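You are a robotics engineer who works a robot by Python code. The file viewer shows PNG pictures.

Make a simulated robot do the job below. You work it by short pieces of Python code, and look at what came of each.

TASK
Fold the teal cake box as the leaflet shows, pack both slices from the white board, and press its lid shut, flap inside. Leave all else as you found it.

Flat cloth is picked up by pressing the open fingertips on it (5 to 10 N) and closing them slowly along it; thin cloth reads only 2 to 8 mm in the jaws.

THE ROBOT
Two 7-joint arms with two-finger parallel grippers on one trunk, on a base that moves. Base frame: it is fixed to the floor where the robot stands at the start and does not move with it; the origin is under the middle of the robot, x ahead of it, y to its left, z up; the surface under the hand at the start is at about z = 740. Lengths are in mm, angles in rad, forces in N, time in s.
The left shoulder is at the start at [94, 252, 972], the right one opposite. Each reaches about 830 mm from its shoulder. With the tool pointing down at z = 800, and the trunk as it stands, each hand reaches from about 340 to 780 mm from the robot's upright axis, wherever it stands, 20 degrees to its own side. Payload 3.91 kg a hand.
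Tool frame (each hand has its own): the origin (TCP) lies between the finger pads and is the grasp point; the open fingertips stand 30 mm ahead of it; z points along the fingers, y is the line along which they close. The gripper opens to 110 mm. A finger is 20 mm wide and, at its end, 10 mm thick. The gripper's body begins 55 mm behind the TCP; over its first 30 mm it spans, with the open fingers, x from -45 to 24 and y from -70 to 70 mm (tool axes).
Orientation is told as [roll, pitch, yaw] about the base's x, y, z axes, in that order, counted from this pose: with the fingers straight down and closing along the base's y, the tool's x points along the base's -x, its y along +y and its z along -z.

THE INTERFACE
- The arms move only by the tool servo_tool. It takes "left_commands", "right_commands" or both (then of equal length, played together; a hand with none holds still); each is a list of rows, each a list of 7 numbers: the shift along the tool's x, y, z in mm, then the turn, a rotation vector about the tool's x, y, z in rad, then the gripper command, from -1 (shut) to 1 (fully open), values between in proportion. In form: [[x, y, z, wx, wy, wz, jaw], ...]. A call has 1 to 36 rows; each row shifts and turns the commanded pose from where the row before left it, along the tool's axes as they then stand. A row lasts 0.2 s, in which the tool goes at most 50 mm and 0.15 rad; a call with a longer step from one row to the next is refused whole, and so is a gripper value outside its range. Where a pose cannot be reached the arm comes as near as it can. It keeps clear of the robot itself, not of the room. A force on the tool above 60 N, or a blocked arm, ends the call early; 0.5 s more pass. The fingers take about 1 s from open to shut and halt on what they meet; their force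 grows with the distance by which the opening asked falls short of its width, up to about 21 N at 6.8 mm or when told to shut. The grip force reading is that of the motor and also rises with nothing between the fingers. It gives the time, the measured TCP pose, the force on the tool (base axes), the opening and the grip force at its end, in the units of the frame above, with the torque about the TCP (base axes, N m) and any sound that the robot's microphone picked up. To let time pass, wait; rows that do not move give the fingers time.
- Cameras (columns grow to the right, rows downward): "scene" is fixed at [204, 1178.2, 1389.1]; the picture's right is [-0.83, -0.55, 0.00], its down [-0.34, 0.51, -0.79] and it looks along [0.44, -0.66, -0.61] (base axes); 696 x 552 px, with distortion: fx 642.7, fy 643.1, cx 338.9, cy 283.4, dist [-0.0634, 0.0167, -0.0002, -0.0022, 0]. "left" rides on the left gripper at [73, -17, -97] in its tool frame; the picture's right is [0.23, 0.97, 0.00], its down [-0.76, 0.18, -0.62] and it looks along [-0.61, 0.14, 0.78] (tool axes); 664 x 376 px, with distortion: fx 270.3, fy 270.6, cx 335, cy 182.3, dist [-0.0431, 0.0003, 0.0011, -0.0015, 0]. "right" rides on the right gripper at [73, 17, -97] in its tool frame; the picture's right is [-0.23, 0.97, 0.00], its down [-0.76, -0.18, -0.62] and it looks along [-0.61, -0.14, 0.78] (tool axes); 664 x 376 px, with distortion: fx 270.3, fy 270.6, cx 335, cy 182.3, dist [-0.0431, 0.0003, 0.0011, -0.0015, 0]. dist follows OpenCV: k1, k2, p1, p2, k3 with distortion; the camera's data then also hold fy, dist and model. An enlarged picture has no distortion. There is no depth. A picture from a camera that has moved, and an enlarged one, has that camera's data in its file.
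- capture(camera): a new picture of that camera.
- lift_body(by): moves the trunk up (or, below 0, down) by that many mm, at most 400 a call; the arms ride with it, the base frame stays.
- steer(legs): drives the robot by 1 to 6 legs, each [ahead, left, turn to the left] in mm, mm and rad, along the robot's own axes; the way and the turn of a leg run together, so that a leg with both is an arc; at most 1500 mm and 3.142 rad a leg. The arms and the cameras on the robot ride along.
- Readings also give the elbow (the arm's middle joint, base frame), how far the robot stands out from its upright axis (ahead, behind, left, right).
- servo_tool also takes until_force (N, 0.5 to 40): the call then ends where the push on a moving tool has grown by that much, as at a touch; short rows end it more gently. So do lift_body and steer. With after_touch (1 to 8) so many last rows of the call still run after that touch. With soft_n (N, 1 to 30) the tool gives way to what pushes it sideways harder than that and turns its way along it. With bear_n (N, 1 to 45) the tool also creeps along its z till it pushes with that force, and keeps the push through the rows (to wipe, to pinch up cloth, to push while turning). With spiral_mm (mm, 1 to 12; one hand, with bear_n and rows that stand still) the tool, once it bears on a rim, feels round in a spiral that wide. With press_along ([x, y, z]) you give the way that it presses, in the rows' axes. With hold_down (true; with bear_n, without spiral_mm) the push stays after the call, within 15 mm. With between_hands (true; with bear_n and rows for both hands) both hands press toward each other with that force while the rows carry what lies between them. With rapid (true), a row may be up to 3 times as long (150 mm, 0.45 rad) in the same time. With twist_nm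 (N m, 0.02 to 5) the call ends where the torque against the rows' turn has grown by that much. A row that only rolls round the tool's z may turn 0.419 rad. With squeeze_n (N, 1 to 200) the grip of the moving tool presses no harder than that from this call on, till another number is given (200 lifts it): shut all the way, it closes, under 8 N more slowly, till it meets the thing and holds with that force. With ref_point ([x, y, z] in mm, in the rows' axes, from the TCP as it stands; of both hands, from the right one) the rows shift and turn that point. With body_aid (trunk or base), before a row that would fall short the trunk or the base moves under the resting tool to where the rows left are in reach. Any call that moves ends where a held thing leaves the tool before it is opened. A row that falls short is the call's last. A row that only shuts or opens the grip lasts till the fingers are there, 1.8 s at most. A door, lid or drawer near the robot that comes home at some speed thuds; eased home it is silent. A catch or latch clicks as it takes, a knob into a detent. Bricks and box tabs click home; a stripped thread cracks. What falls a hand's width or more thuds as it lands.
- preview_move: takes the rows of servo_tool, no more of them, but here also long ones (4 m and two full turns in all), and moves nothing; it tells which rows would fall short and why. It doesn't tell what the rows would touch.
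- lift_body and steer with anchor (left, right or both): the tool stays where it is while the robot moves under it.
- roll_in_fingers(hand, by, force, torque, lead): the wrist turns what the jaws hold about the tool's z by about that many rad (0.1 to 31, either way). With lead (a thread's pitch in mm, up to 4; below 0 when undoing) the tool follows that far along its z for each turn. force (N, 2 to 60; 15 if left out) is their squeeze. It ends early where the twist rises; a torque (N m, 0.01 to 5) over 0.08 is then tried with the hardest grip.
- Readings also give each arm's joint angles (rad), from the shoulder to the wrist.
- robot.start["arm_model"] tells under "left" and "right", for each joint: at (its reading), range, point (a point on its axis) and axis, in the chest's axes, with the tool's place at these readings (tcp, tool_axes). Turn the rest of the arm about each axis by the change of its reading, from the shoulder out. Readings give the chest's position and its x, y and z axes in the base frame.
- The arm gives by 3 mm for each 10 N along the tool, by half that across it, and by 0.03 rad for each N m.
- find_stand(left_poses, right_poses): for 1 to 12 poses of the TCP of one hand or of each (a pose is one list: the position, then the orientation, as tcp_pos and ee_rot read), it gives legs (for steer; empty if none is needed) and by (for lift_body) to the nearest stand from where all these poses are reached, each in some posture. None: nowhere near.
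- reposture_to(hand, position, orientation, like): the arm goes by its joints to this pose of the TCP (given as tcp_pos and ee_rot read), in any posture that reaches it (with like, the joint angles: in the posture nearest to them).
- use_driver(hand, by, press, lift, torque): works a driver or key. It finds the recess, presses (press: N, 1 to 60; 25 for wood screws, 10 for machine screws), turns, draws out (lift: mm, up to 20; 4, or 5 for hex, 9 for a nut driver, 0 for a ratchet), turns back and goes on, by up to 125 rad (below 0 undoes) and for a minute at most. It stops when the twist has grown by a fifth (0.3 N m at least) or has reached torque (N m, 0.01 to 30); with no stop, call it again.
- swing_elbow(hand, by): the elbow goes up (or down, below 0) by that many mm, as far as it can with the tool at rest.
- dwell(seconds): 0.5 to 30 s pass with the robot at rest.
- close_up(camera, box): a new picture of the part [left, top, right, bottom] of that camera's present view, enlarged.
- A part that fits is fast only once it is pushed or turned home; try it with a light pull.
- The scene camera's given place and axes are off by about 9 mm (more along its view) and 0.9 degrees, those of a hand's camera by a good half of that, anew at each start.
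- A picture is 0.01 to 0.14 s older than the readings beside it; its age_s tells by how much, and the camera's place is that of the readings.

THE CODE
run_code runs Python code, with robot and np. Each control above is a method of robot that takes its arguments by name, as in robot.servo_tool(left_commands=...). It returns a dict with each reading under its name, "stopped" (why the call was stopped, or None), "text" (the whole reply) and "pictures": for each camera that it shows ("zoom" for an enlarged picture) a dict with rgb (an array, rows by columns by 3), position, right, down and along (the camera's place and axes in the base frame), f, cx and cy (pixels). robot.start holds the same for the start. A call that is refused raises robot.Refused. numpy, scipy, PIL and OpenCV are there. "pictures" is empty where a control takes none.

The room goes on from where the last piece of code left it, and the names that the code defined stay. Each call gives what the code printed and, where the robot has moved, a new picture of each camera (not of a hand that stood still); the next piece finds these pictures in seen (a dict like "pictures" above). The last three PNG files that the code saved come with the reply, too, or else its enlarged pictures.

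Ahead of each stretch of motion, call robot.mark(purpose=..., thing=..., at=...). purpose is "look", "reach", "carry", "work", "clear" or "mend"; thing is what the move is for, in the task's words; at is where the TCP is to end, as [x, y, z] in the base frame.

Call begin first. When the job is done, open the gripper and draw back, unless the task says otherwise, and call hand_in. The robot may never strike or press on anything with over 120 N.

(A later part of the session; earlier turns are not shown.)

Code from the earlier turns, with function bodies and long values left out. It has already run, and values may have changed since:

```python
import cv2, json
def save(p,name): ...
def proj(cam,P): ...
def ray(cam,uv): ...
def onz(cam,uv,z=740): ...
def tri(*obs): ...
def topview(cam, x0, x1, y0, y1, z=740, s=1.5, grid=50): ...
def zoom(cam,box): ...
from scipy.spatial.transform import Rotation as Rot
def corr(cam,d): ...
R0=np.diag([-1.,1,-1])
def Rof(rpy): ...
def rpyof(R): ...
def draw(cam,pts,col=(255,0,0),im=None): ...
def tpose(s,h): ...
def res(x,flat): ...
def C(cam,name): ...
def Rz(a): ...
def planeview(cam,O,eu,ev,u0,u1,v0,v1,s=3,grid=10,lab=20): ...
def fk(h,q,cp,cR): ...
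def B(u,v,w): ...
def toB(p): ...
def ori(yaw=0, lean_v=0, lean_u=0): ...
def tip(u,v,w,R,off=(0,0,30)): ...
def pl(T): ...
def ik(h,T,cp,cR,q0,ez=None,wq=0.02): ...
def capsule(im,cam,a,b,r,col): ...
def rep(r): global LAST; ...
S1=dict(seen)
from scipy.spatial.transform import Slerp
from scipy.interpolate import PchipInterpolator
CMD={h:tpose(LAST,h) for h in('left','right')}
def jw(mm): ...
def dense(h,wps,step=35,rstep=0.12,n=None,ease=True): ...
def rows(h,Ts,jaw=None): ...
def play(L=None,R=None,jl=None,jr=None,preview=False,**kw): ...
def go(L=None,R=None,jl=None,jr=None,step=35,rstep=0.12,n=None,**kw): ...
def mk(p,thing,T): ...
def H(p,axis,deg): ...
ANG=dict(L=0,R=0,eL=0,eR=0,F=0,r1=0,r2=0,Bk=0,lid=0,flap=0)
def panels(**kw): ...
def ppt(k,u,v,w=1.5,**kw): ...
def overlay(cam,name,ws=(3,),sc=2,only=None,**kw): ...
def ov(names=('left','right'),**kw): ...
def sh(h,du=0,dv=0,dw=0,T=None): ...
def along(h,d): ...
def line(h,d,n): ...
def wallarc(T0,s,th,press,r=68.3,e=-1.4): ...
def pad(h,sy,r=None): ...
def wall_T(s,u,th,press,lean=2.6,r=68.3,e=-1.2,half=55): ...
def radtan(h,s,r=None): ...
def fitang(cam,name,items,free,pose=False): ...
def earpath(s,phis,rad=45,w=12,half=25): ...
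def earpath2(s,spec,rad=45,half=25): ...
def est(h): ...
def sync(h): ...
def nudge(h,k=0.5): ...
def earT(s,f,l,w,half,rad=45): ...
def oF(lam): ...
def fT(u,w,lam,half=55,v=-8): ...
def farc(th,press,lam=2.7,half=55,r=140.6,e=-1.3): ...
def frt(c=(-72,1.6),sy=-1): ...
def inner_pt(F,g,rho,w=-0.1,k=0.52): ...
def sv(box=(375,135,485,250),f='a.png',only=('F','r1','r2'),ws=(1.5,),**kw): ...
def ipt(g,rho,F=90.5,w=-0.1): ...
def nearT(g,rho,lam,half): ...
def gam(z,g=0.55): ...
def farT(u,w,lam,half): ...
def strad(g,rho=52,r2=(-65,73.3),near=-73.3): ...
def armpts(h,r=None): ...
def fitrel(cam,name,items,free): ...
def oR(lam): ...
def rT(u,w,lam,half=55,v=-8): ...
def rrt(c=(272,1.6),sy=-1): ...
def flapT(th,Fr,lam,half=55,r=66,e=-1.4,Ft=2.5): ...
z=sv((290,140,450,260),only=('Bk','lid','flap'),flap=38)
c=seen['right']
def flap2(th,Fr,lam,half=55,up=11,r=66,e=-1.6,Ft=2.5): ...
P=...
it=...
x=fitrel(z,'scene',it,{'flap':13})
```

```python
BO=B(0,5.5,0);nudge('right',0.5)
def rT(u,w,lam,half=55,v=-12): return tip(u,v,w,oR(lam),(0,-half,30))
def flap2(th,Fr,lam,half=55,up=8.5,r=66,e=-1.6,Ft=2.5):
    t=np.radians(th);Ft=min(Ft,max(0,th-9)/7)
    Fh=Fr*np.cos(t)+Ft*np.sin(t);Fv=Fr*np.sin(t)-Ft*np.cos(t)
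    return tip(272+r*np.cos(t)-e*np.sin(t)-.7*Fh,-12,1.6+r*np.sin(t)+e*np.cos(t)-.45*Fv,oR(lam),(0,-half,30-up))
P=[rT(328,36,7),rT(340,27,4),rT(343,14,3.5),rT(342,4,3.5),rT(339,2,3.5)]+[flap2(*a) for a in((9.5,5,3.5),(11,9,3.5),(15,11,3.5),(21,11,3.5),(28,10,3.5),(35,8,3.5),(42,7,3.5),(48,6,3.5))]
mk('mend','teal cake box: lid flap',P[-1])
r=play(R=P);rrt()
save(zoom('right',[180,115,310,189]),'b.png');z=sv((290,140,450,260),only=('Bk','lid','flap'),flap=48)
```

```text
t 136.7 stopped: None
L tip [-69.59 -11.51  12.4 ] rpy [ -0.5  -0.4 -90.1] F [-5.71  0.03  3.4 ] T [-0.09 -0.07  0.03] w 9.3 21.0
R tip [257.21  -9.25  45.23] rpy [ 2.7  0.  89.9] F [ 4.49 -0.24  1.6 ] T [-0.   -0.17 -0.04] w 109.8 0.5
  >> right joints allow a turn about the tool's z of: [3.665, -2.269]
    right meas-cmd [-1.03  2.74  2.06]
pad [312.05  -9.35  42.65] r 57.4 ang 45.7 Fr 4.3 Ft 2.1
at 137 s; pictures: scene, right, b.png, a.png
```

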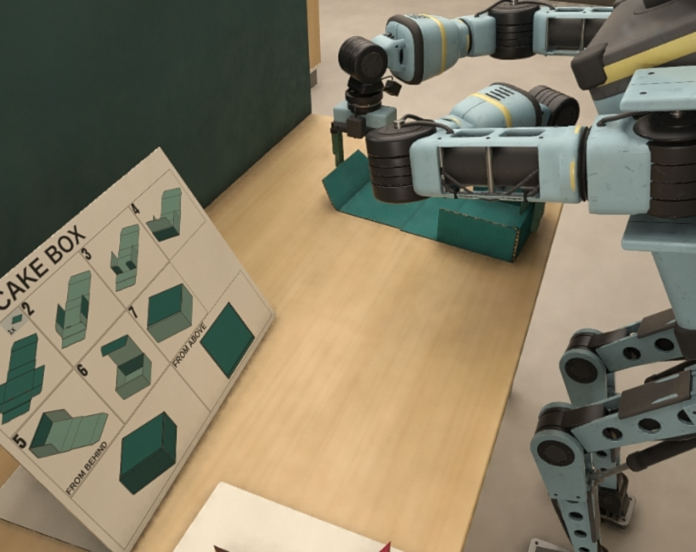

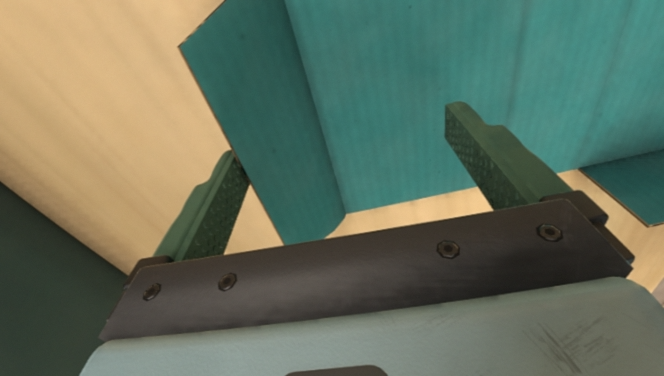

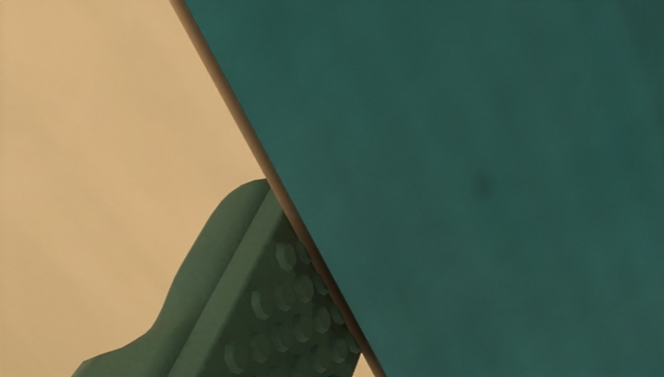

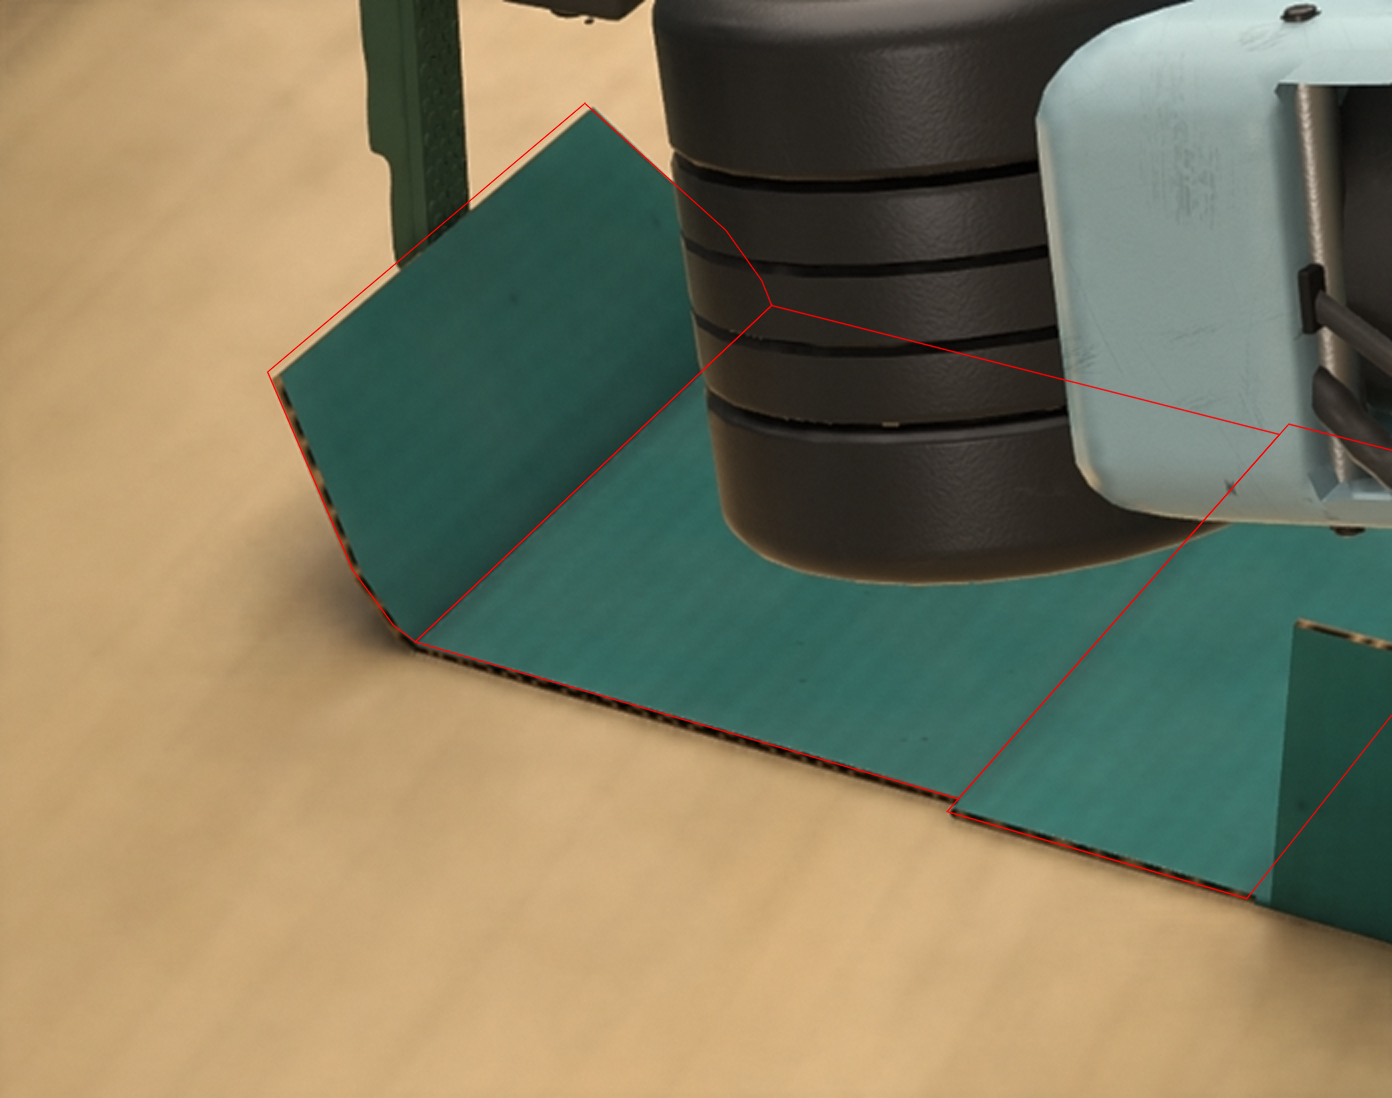

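```python
def flap3(th,lam,half,r=55):
    t=np.radians(th);e=-1.6
    return rT(271+r*np.cos(t)-e*np.sin(t),1.6+r*np.sin(t)+e*np.cos(t),lam,half)
sp=[(94,3.5,55),(104,3.5,51),(114,3.5,46),(124,3.5,41),(134,3.5,36),(143,3.5,32),(151,3.5,28),(156,3.5,28)]
P=[flap2(*a) for a in((54,5,3.5),(63,4,3.5),(73,3.5,3.5),(83,3,3.5))]+[flap3(*a) for a in sp]
mk('work','teal cake box: lid flap',P[-1])
r=play(R=P,jr=[1]*4+[jw(2*a[2]) for a in sp]);rrt()
if np.linalg.norm(r['right_force'])<8:
    P=[flap3(a,3.5,28) for a in(160,164,168,171,173)];mk('work','teal cake box: lid flap',P[-1])
    r=play(R=P,until_force=7);rrt()
z=sv((290,140,450,260),only=('Bk','lid','flap'),flap=170)
```

```text
t 139.5 stopped: None
L tip [-67.58 -11.86  12.4 ] rpy [ -0.4  -0.4 -90.1] F [-0.89  0.17  4.7 ] T [-0.35 -0.04  0.  ] w 9.3 21.0
R tip [190.3  -10.73  28.04] rpy [ 3.1 -0.1 90. ] F [-0.3   0.02  1.9 ] T [-0.01 -0.08  0.02] w 56.3 0.1
  >> right joints allow a turn about the tool's z of: [3.316, -2.618]
    right meas-cmd [-3.37  1.23  0.91]
pad [218.41 -10.75  26.52] r 59.1 ang 155.1 Fr 1.1 Ft 1.6
t 141.0 stopped: None
L tip [-67.32 -11.78  12.4 ] rpy [ -0.3  -0.4 -90.1] F [-0.16  1.82  4.  ] T [-0.47 -0.07 -0.01] w 9.3 21.1
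R tip [186.5  -10.51  11.14] rpy [ 2.9 -0.1 89.9] F [-0.11 -0.09  2.8 ] T [ 0.01 -0.07  0.03] w 56.3 0.1
  >> right joints allow a turn about the tool's z of: [3.491, -2.618]
    right meas-cmd [-2.46  1.43 -0.44]
pad [214.61 -10.56   9.7 ] r 58.0 ang 172.0 Fr 0.5 Ft 2.8
at 141 s; pictures: scene, right, a.png
```

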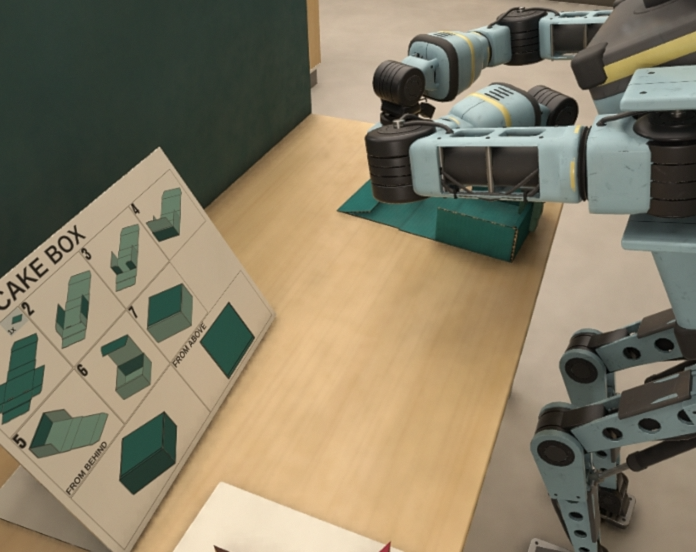

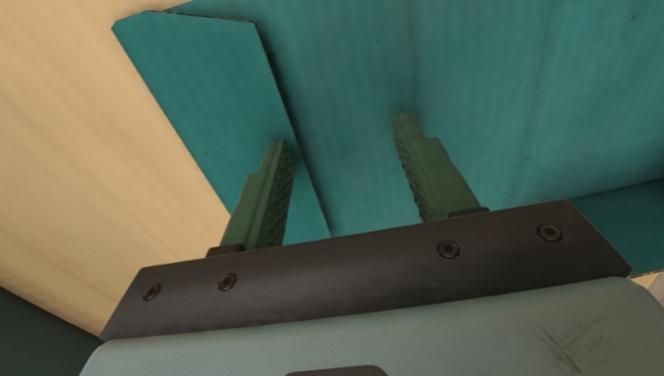

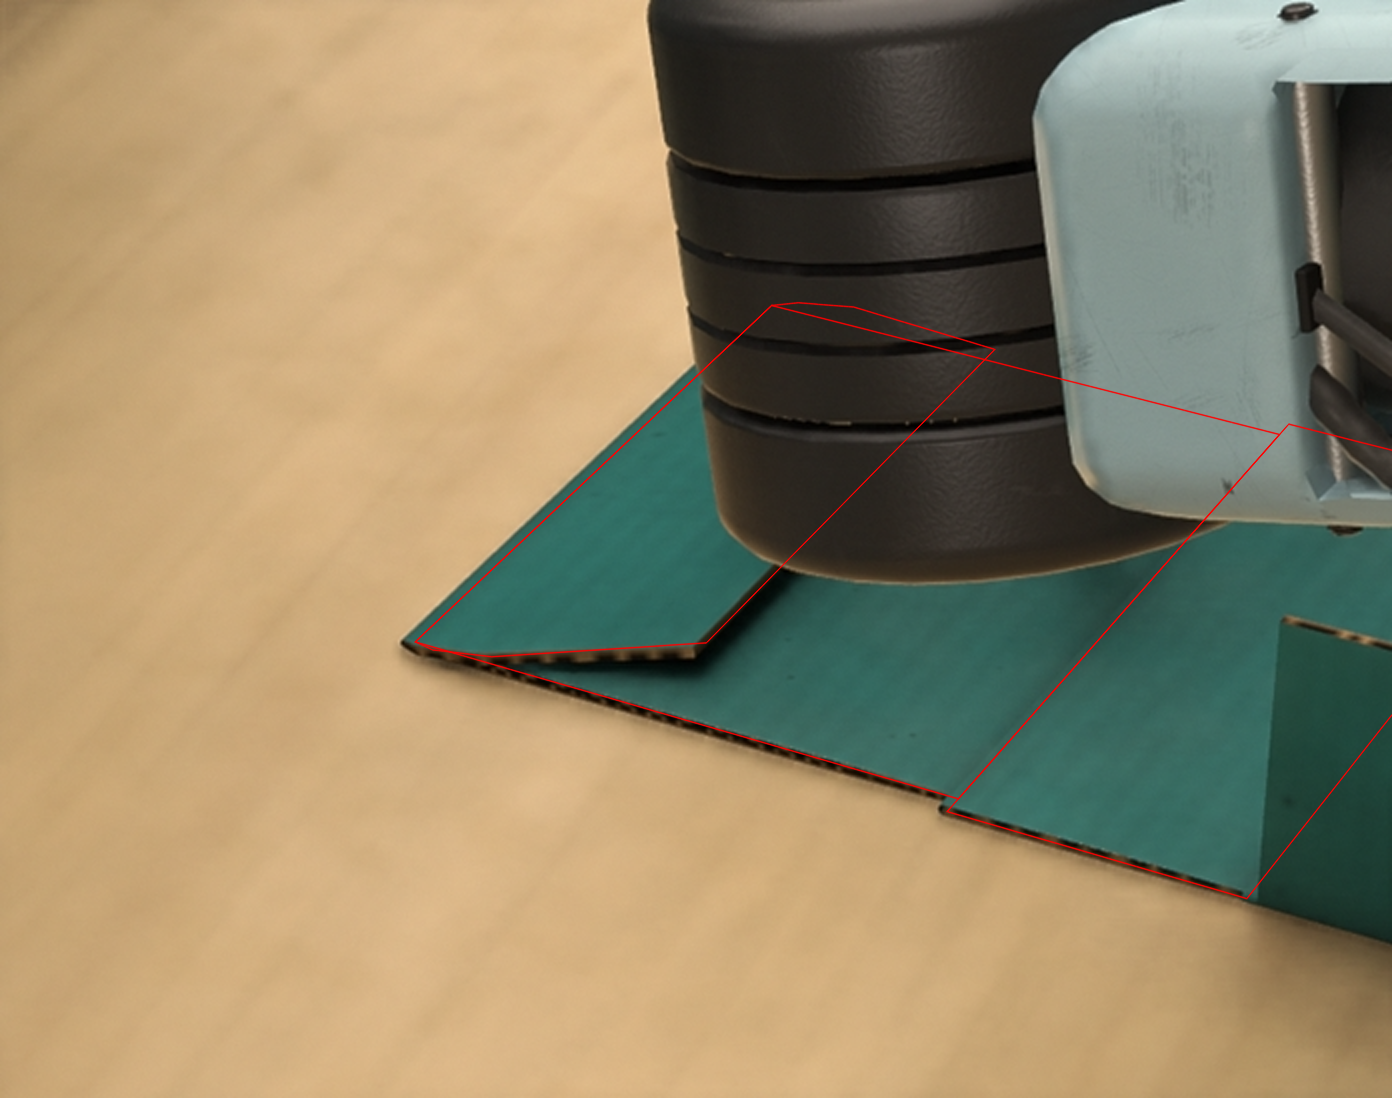

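```python
BO=B(1.5,0,0);nudge('right',0.8)
sp=[(168,3.5,28),(156,3.5,28),(142,3,28),(128,2.5,26),(114,2,24),(100,1,22)]
P=[flap3(*a) for a in sp]+[tip(u,-10,w,oR(0)) for u,w in((253,54),(263,48),(269,39),(271,30))]
mk('reach','teal cake box: lid flap',P[-1])
r=play(R=P,jr=[jw(2*a[2]) for a in sp]+[jw(40),jw(36)]);print(pad('right',-1),pad('right',1))
z=sv((290,140,450,260),only=('Bk','lid','flap'),flap=90)
```

```text
t 143.5 stopped: None
L tip [-68.51 -11.7   12.4 ] rpy [ -0.3  -0.4 -90.1] F [-0.24  0.82  2.4 ] T [-0.15 -0.06  0.02] w 9.3 20.6
R tip [269.81  -8.02  31.4 ] rpy [ 0.5  0.  90. ] F [-0.8   0.06  0.1 ] T [0.03 0.03 0.01] w 35.8 0.1
  >> right joints allow a turn about the tool's z of: [3.665, -2.269]
    right meas-cmd [-0.95  1.98  1.4 ]
[287.71  -8.03  31.26] [251.91  -8.01  31.54]
at 143 s; pictures: scene, right, a.png
```

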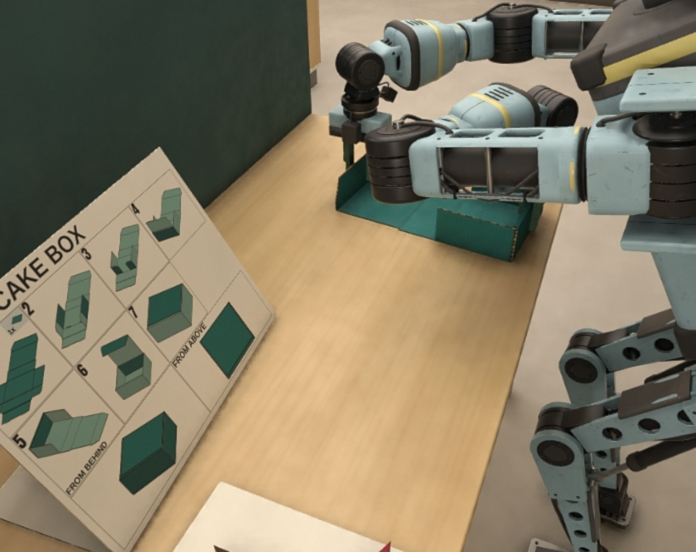

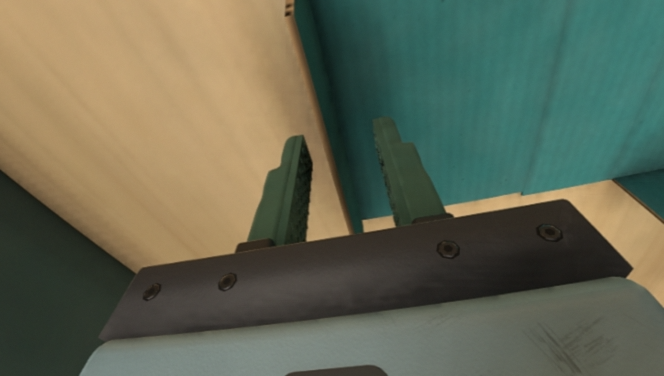

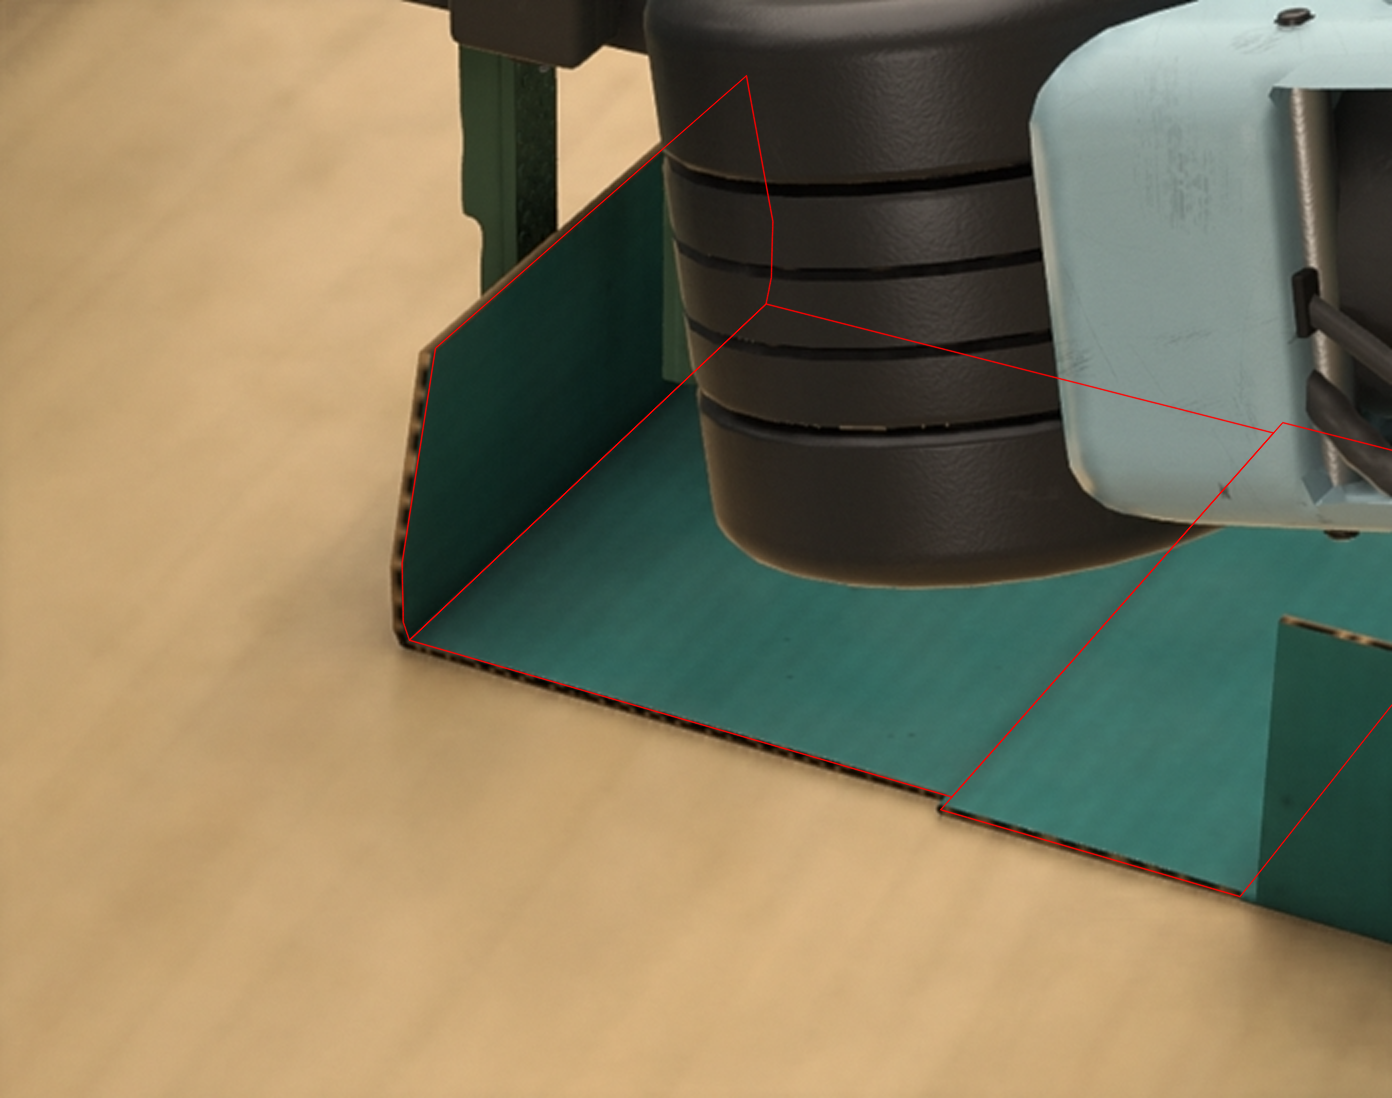

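```python
nudge('right',0.5);ANG.update(flap=89)
def liftT(ph,lean,Rr=198.7):
    t=np.radians(ph);return tip(72+Rr*np.cos(t),-9,1.6+Rr*np.sin(t),oR(-lean),(0,0,58.4))
G=liftT(0,0,200)
P=[liftT(a,l,R_) for a,l,R_ in((2,0,200),(7,1,199.8),(13,3,199.4),(20,6,198.8),(27,10,198.3),(34,15,198.3),(41,20,198.3),(48,25,198.3),(55,30,198.3),(61,35,198.3),(64,37,198.3))]
play(R=[G]+P,preview=True)
mk('reach','teal cake box: lid flap',G)
r=play(R=[G]*4,jr=-1)
```

```text
12 every row is in reach
t 144.4 stopped: None
L tip [-68.72 -11.78  12.4 ] rpy [ -0.3  -0.4 -90.1] F [-0.57  0.44  3.2 ] T [-0.12 -0.13  0.03] w 9.3 21.4
R tip [272.53  -9.23  30.9 ] rpy [ 0.5  0.  90. ] F [ 0.65  0.65 -0.4 ] T [ 0.04  0.01 -0.02] w 2.4 20.8
  >> right joints allow a turn about the tool's z of: [3.665, -2.269]
    right meas-cmd [ 0.77 -0.23  0.9 ]
at 144 s; pictures: scene, right
```

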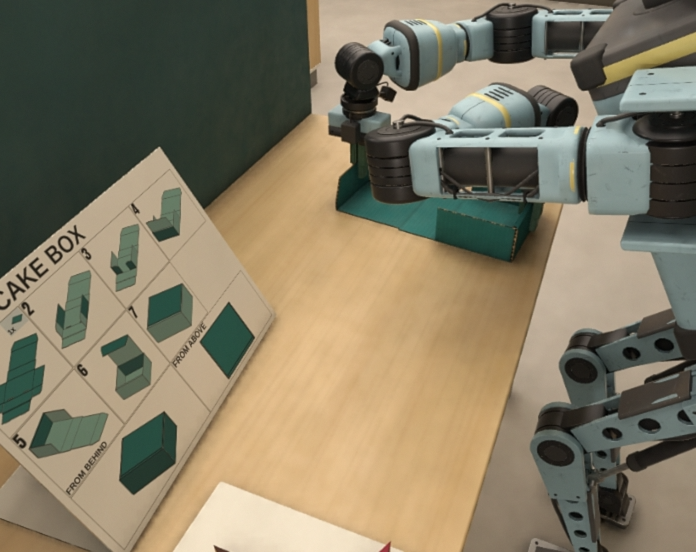

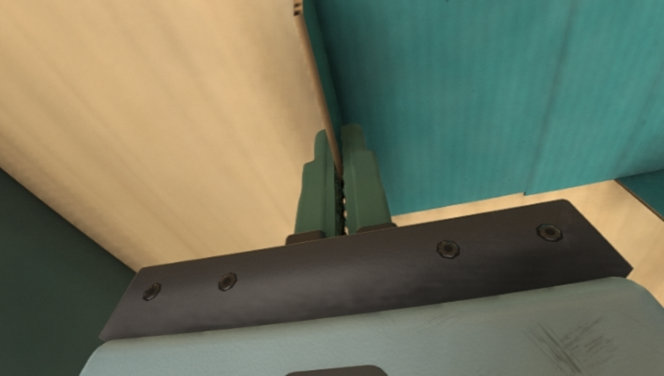

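```python
mk('work','teal cake box: back wall and lid',P[-1])
r=play(R=P)
z=sv((340,70,560,270),only=('Bk','lid','flap','L'),Bk=53,lid=16,flap=58)
print(armpts('left')[5],armpts('right')[5])
```

```text
t 147.1 stopped: None
L tip [-69.14 -11.86  12.4 ] rpy [ -0.5  -0.4 -90.2] F [-1.86 -0.76  3.3 ] T [ 0.05 -0.01 -0.04] w 9.3 21.4
R tip [143.27 -10.45 202.83] rpy [-37.6   0.   89.7] F [3.44 1.75 2.7 ] T [-0.18 -0.23 -0.29] w 2.1 21.0
  >> right joints allow a turn about the tool's z of: [1.396, -3.316]
    right meas-cmd [ 1.19 -1.36  0.13]
[-66.51  -9.09 231.26] [  8.91  -8.74 376.01]
at 147 s; pictures: scene, right, a.png
```

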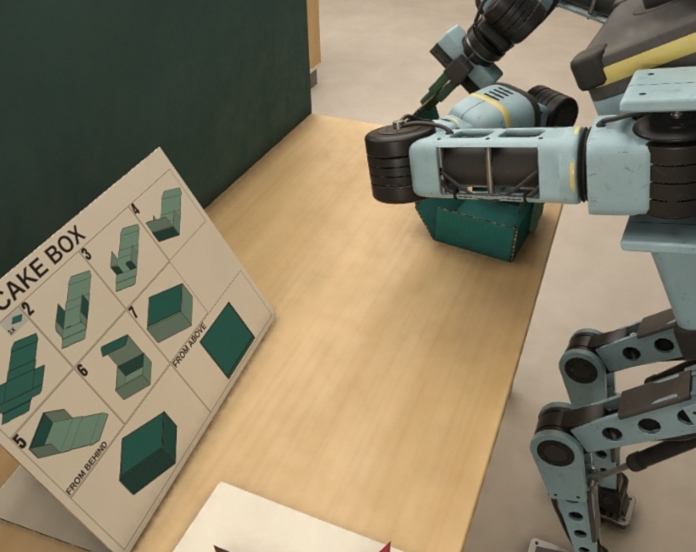

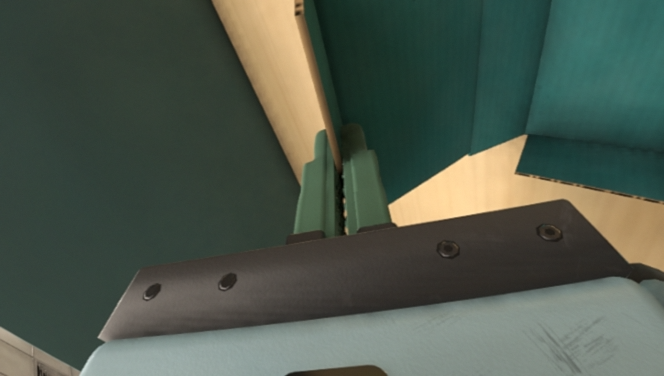

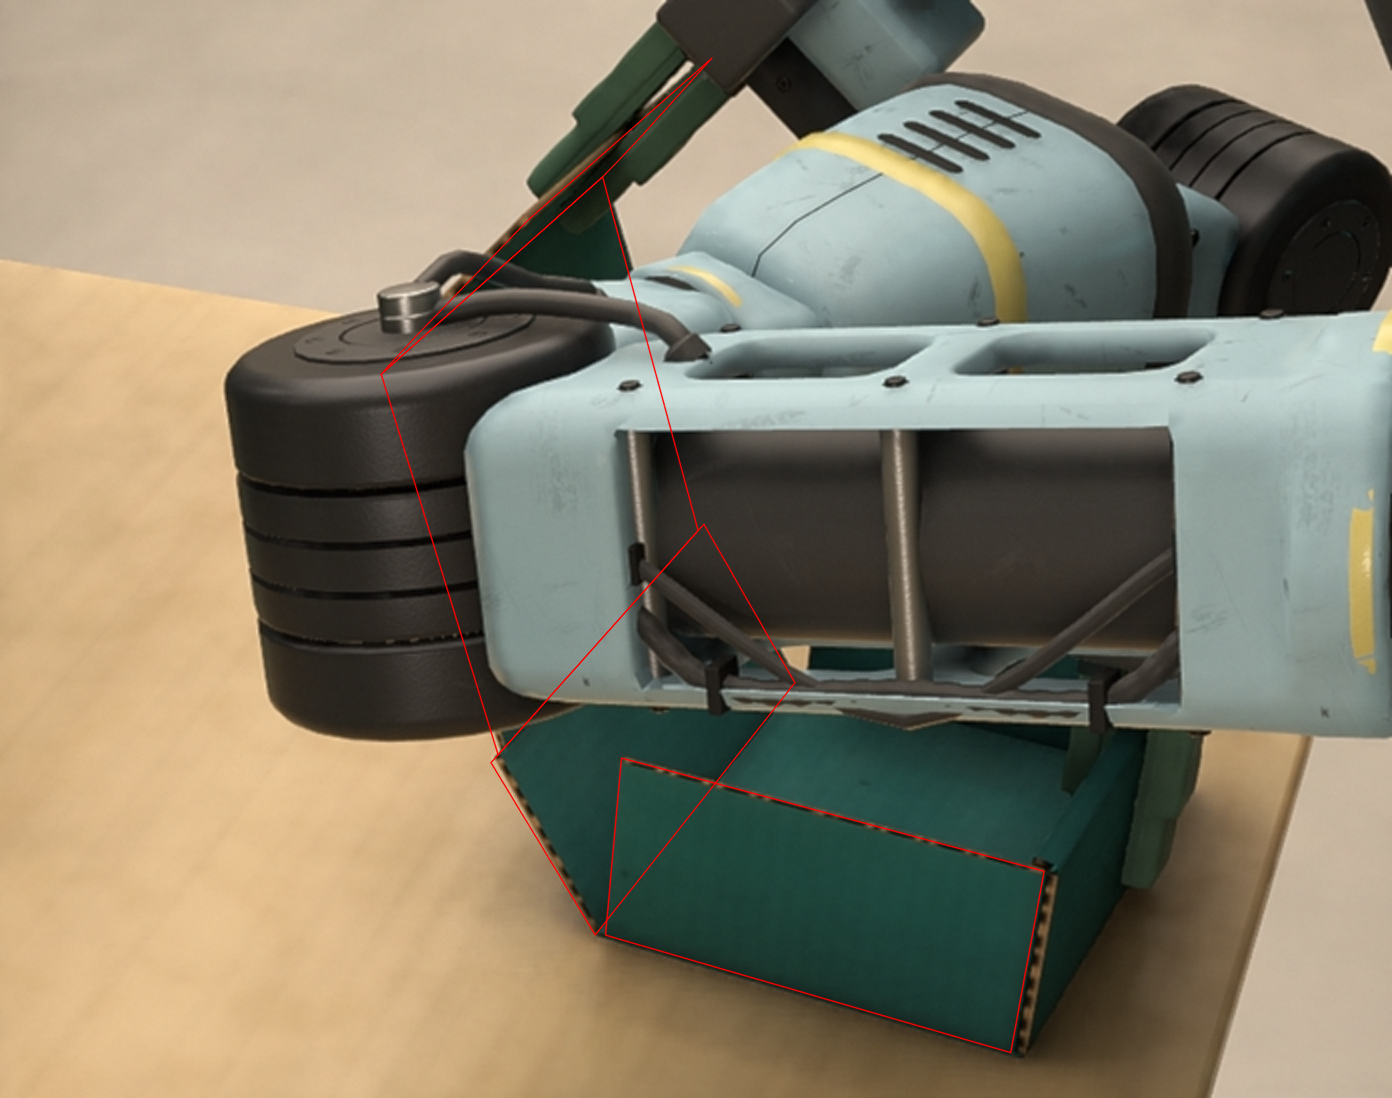

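```python
P=[liftT(a,l,R_) for a,l,R_ in((61,35,198.6),(54,30,199.2),(46,25,199.7),(38,20,200),(31,16,200),(27,14,200))]
mk('clear','teal cake box: lid',P[-1])
r=play(R=P+[P[-1]]*4,jr=[-1]*6+[1])
ov(('right',),Bk=20,lid=2,only=('Bk','lid','flap','L','R'))
z=sv((300,110,560,270),f='b.png',only=('Bk','lid','flap','L'),Bk=20,lid=2)
save(topview(C(S1['left'],'left'),350,750,750,1100,z=752,s=2),'c.png')
```

```text
t 150.0 stopped: None
L tip [-67.58 -11.    12.6 ] rpy [ -0.3  -0.5 -90.1] F [-0.68  1.66  2.3 ] T [-0.16 -0.1   0.  ] w 9.3 21.3
R tip [243.61  -7.98 120.79] rpy [-14.   -0.1  89.9] F [0.03 0.4  0.2 ] T [ 0.01 -0.    0.01] w 110.0 0.0
  >> right joints allow a turn about the tool's z of: [3.491, -2.618]
    right meas-cmd [0.29 1.   0.84]
at 150 s; pictures: scene, right, a.png, b.png, c.png
```

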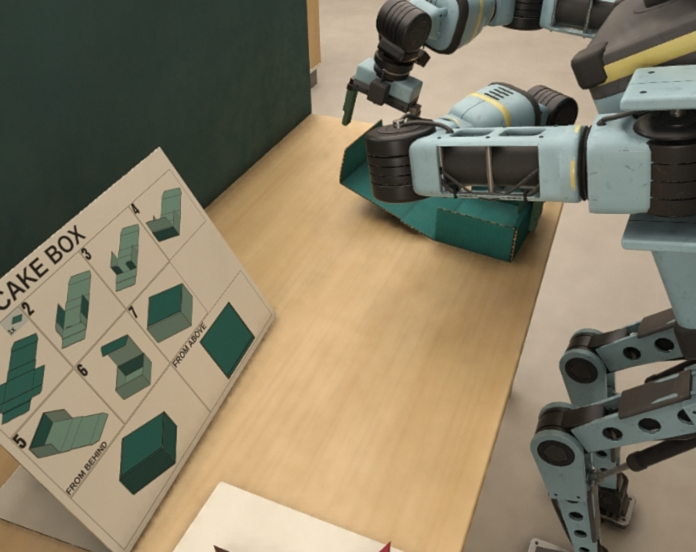

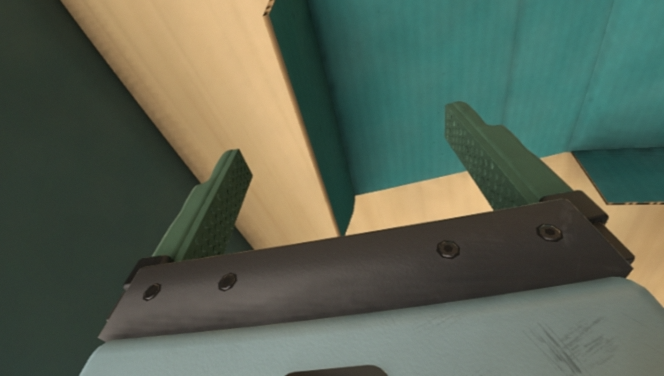

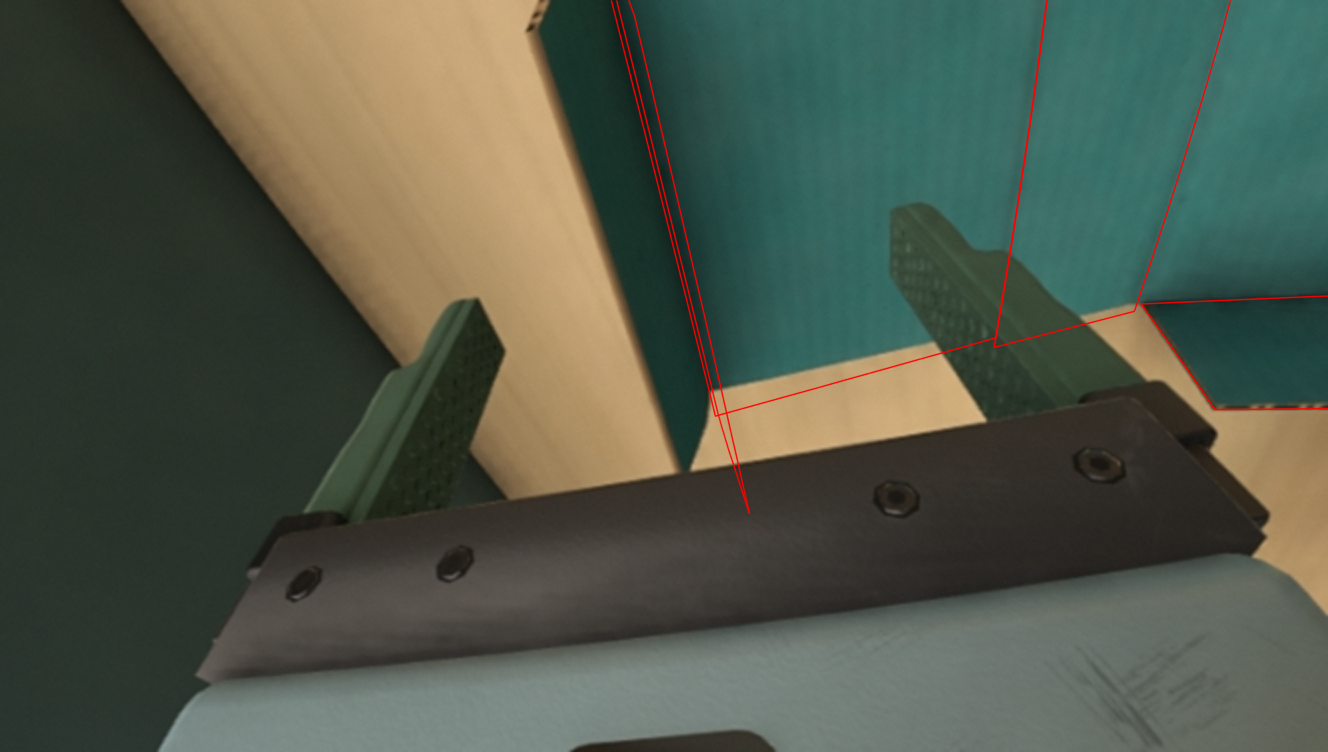

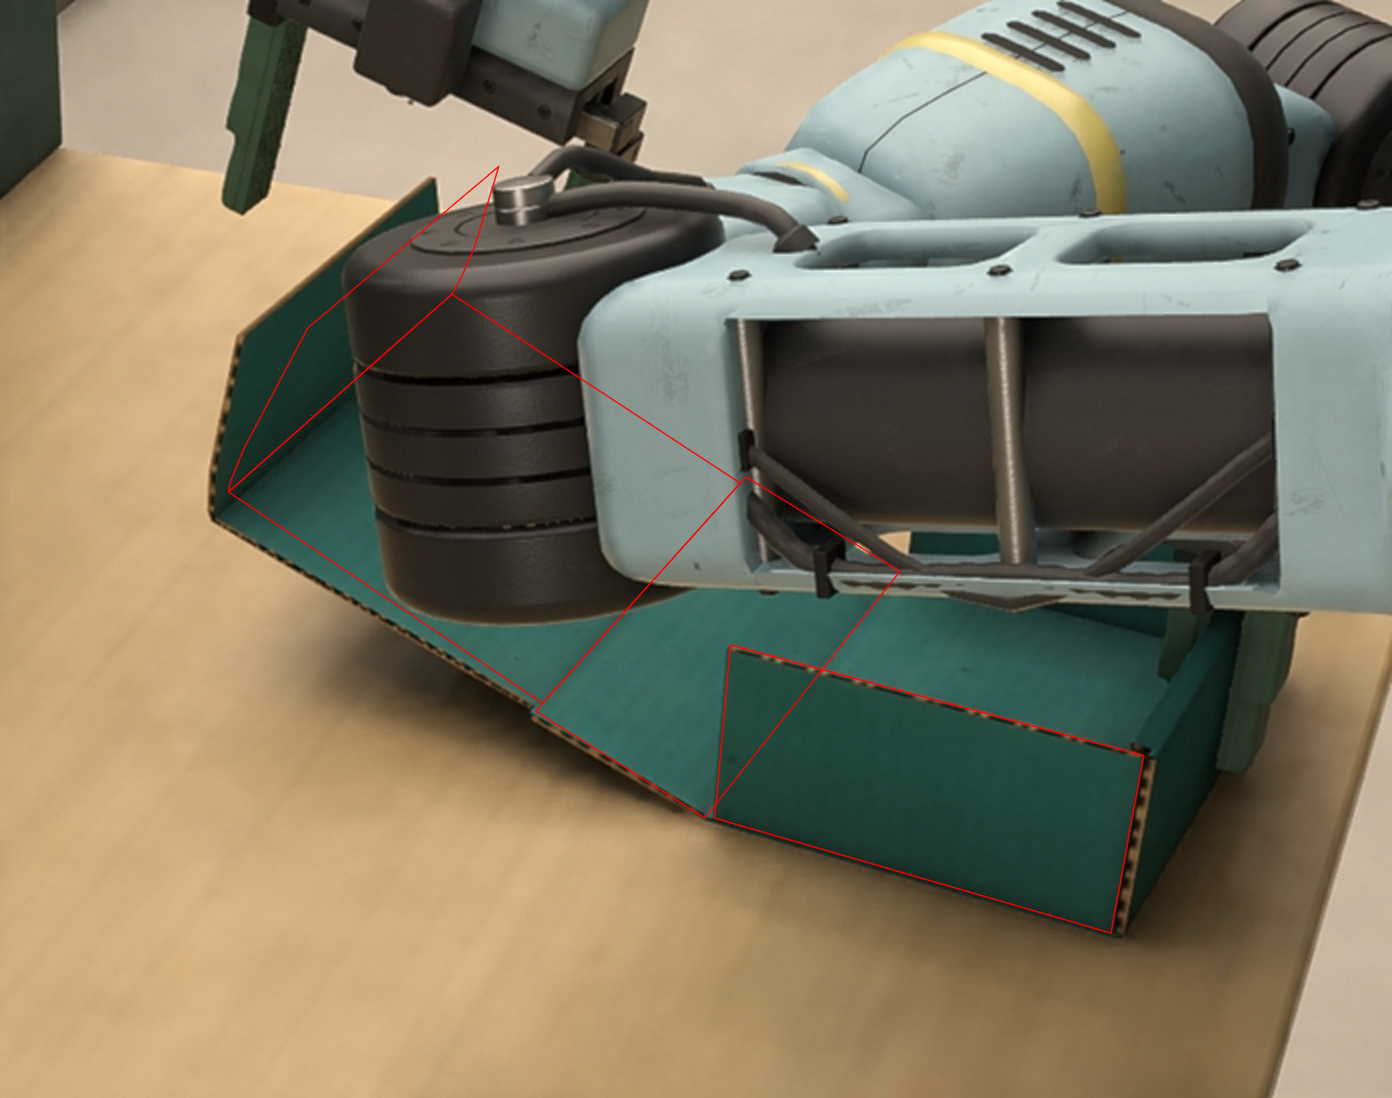

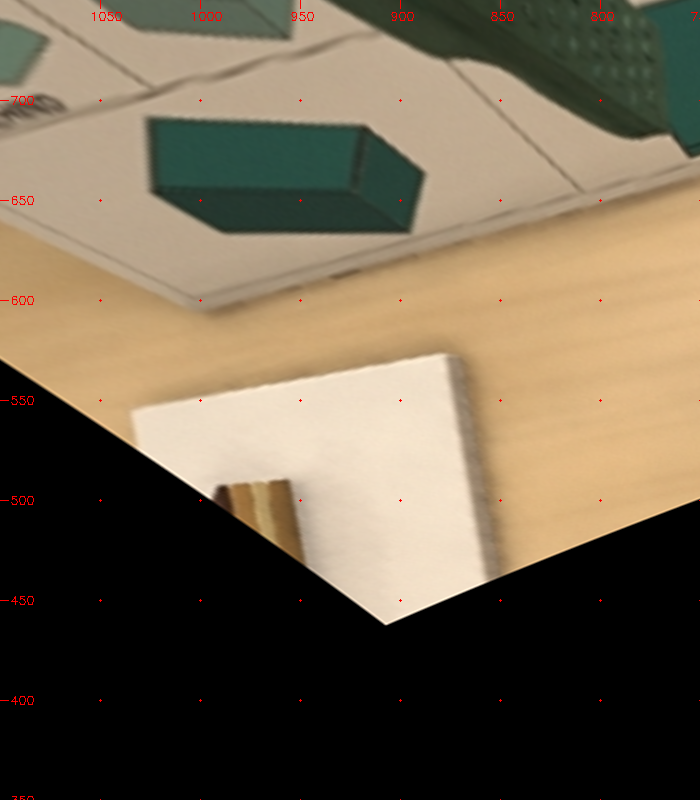

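```python
ANG.update(Bk=19.5,lid=-2,flap=75);nudge('left',0.7)
def wT(x,y,z,yaw): R=Rz(np.radians(yaw))@R0;return (np.array([x,y,z+30.]),R)
W=[tip(-68,-11,16,ori(-90)),tip(-68,-9,90,ori(-90)),tip(-55,110,150,ori(-75)),wT(440,620,915,-35),wT(390,925,915,10)]
PL=[CMD['left']]*1+dense('left',W,step=42)
play(L=PL,preview=True)
```

```text
23 left hand would fall short: row 8, 9, 10, 11, 12, 13 (row 8: joint 4 at its end (1 is at the shoulder); short by 9.0 mm and 0.017 rad; another posture of the arm reaches the last pose; with body_aid the robot looks for a place from which the rows are in reach)
at 150 s; pictures: scene
```

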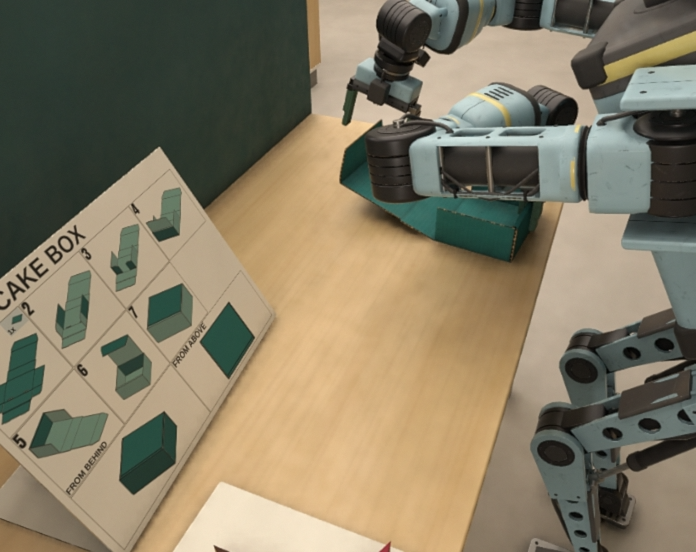

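```python
W=[tip(-68,-11,16,ori(-90)),tip(-68,-9,90,ori(-90)),wT(520,340,875,-65),wT(520,620,895,-25),wT(390,925,905,10)]
PL=[CMD['left']]*1+dense('left',W,step=42)
a=robot.preview_move(left_commands=rows('left',PL));print(len(PL),a['text'])
if 'every row' in a['text']:
    mk('reach','cake slices on the white board',PL[-1])
    r=play(L=PL,jl=[jw(40)]*6+[1]);print(r['left_tcp_pos'],r['left_elbow'],r['left_joint angles'])
    save(zoom('scene',[320,110,570,280]),'a.png')
```

```text
23 every row is in reach
Traceback (most recent call last):
  File "code84", line 7, in <module>
    r=play(L=PL,jl=[jw(40)]*6+[1]);print(r['left_tcp_pos'],r['left_elbow'],r['left_joint angles'])
  File "code13", line 35, in play
    r=robot.servo_tool(**a,**kw)
Refused: row 6 steps farther than a row can; nothing moved
at 150 s; pictures: scene
```

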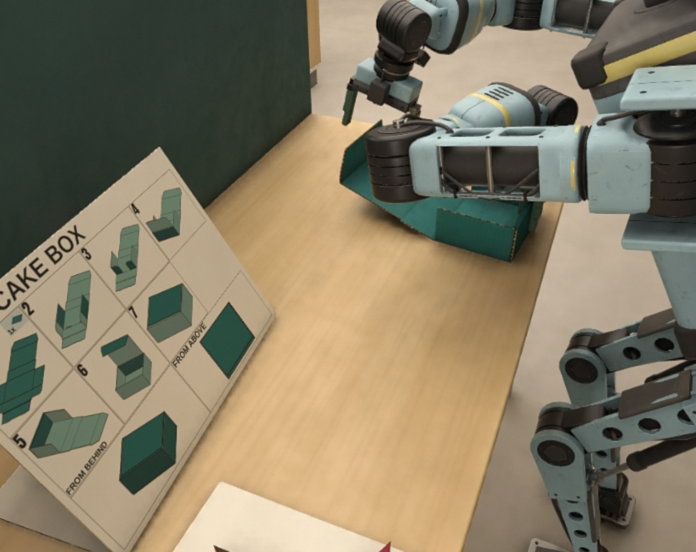

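```python
def dense(h,wps,step=35,rstep=0.12,n=None,ease=True):
    Ts=[CMD[h]]+list(wps)
    P=np.array([T[0] for T in Ts]);Rr=Rot.from_matrix([T[1] for T in Ts])
    d=[max(np.linalg.norm(P[i+1]-P[i])/step,(Rr[i+1]*Rr[i].inv()).magnitude()/rstep,1e-3) for i in range(len(Ts)-1)]
    s=np.r_[0,np.cumsum(d)];fp=PchipInterpolator(s,P);fr=Slerp(s,Rr)
    g=np.linspace(0,s[-1],400);g[-1]=s[-1];Rg=fr(g)
    c=np.r_[0,np.cumsum(np.maximum(np.maximum(np.linalg.norm(np.diff(fp(g),axis=0),axis=1)/step,(Rg[1:]*Rg[:-1].inv()).magnitude()/rstep),1e-7))]
    n=max(n or 0,int(np.ceil(c[-1]))+(1 if ease else 0))
    w=np.ones(n)
    if ease and n>2: w[0]=w[-1]=.5
    t=np.interp(np.cumsum(w)/w.sum()*c[-1],c,g)
    return list(zip(fp(t),fr(t).as_matrix()))
PL=[CMD['left']]*1+dense('left',W,step=42)
mk('reach','cake slices on the white board',PL[-1])
r=play(L=PL,jl=[jw(40)]*6+[1]);print(r['left_tcp_pos'],r['left_elbow'],r['left_joint angles'])
zbox=zoom('scene',[320,110,570,280]);save(zbox,'a.png')
```

```text
t 156.0 stopped: None
L tip [-89.51 736.71 168.7 ] rpy [0.2 0.  5.5] F [-0.38  0.23 -0.2 ] T [-0.01  0.01  0.01] w 109.6 0.1
R tip [243.68  -8.39 120.49] rpy [-14.   -0.1  89.9] F [-0.17  0.41  1.1 ] T [0.   0.01 0.  ] w 110.0 0.0
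  >> left joints allow a turn about the tool's z of: [2.618, -3.142]
    left meas-cmd [-1.21 -1.41  3.7 ]
[388.9, 923.5, 938.7] [126.3, 767.8, 1084.5] [1.995, 1.948, -1.312, 1.585, 1.62, -1.7, -0.269]
at 156 s; pictures: scene, left, a.png
```

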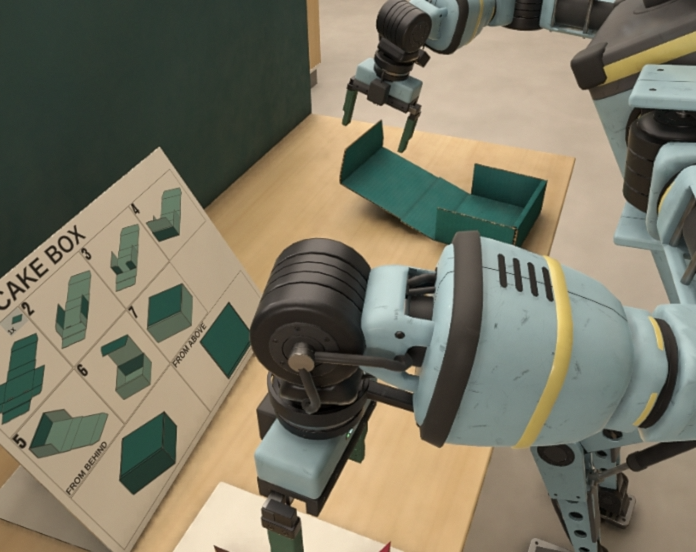

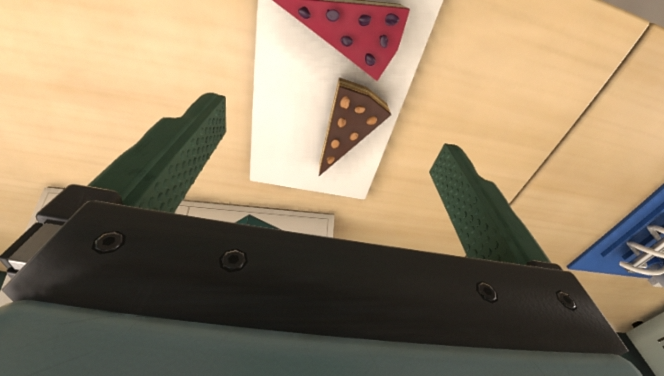

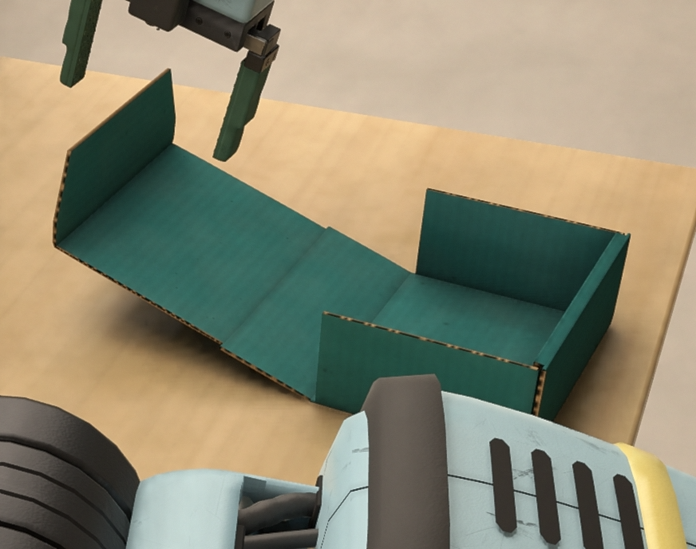

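```python
S4=dict(seen)
zs1=zoom('left',[230,0,450,125]);zs2=zoom('left',[240,70,460,205])
save(np.vstack([zs1['rgb'],zs2['rgb']]),'a.png')
zt=zoom('scene',[190,470,300,552]);zt2=zoom('scene',[330,490,410,552]);save(np.hstack([zt['rgb'],zt2['rgb']]),'b.png')
save(cv2.resize(np.ascontiguousarray(S1['left']['rgb'][0:130,540:664]),None,fx=6,fy=6,interpolation=cv2.INTER_CUBIC),'c.png')
```

```text
at 156 s; pictures: a.png, b.png, c.png
```

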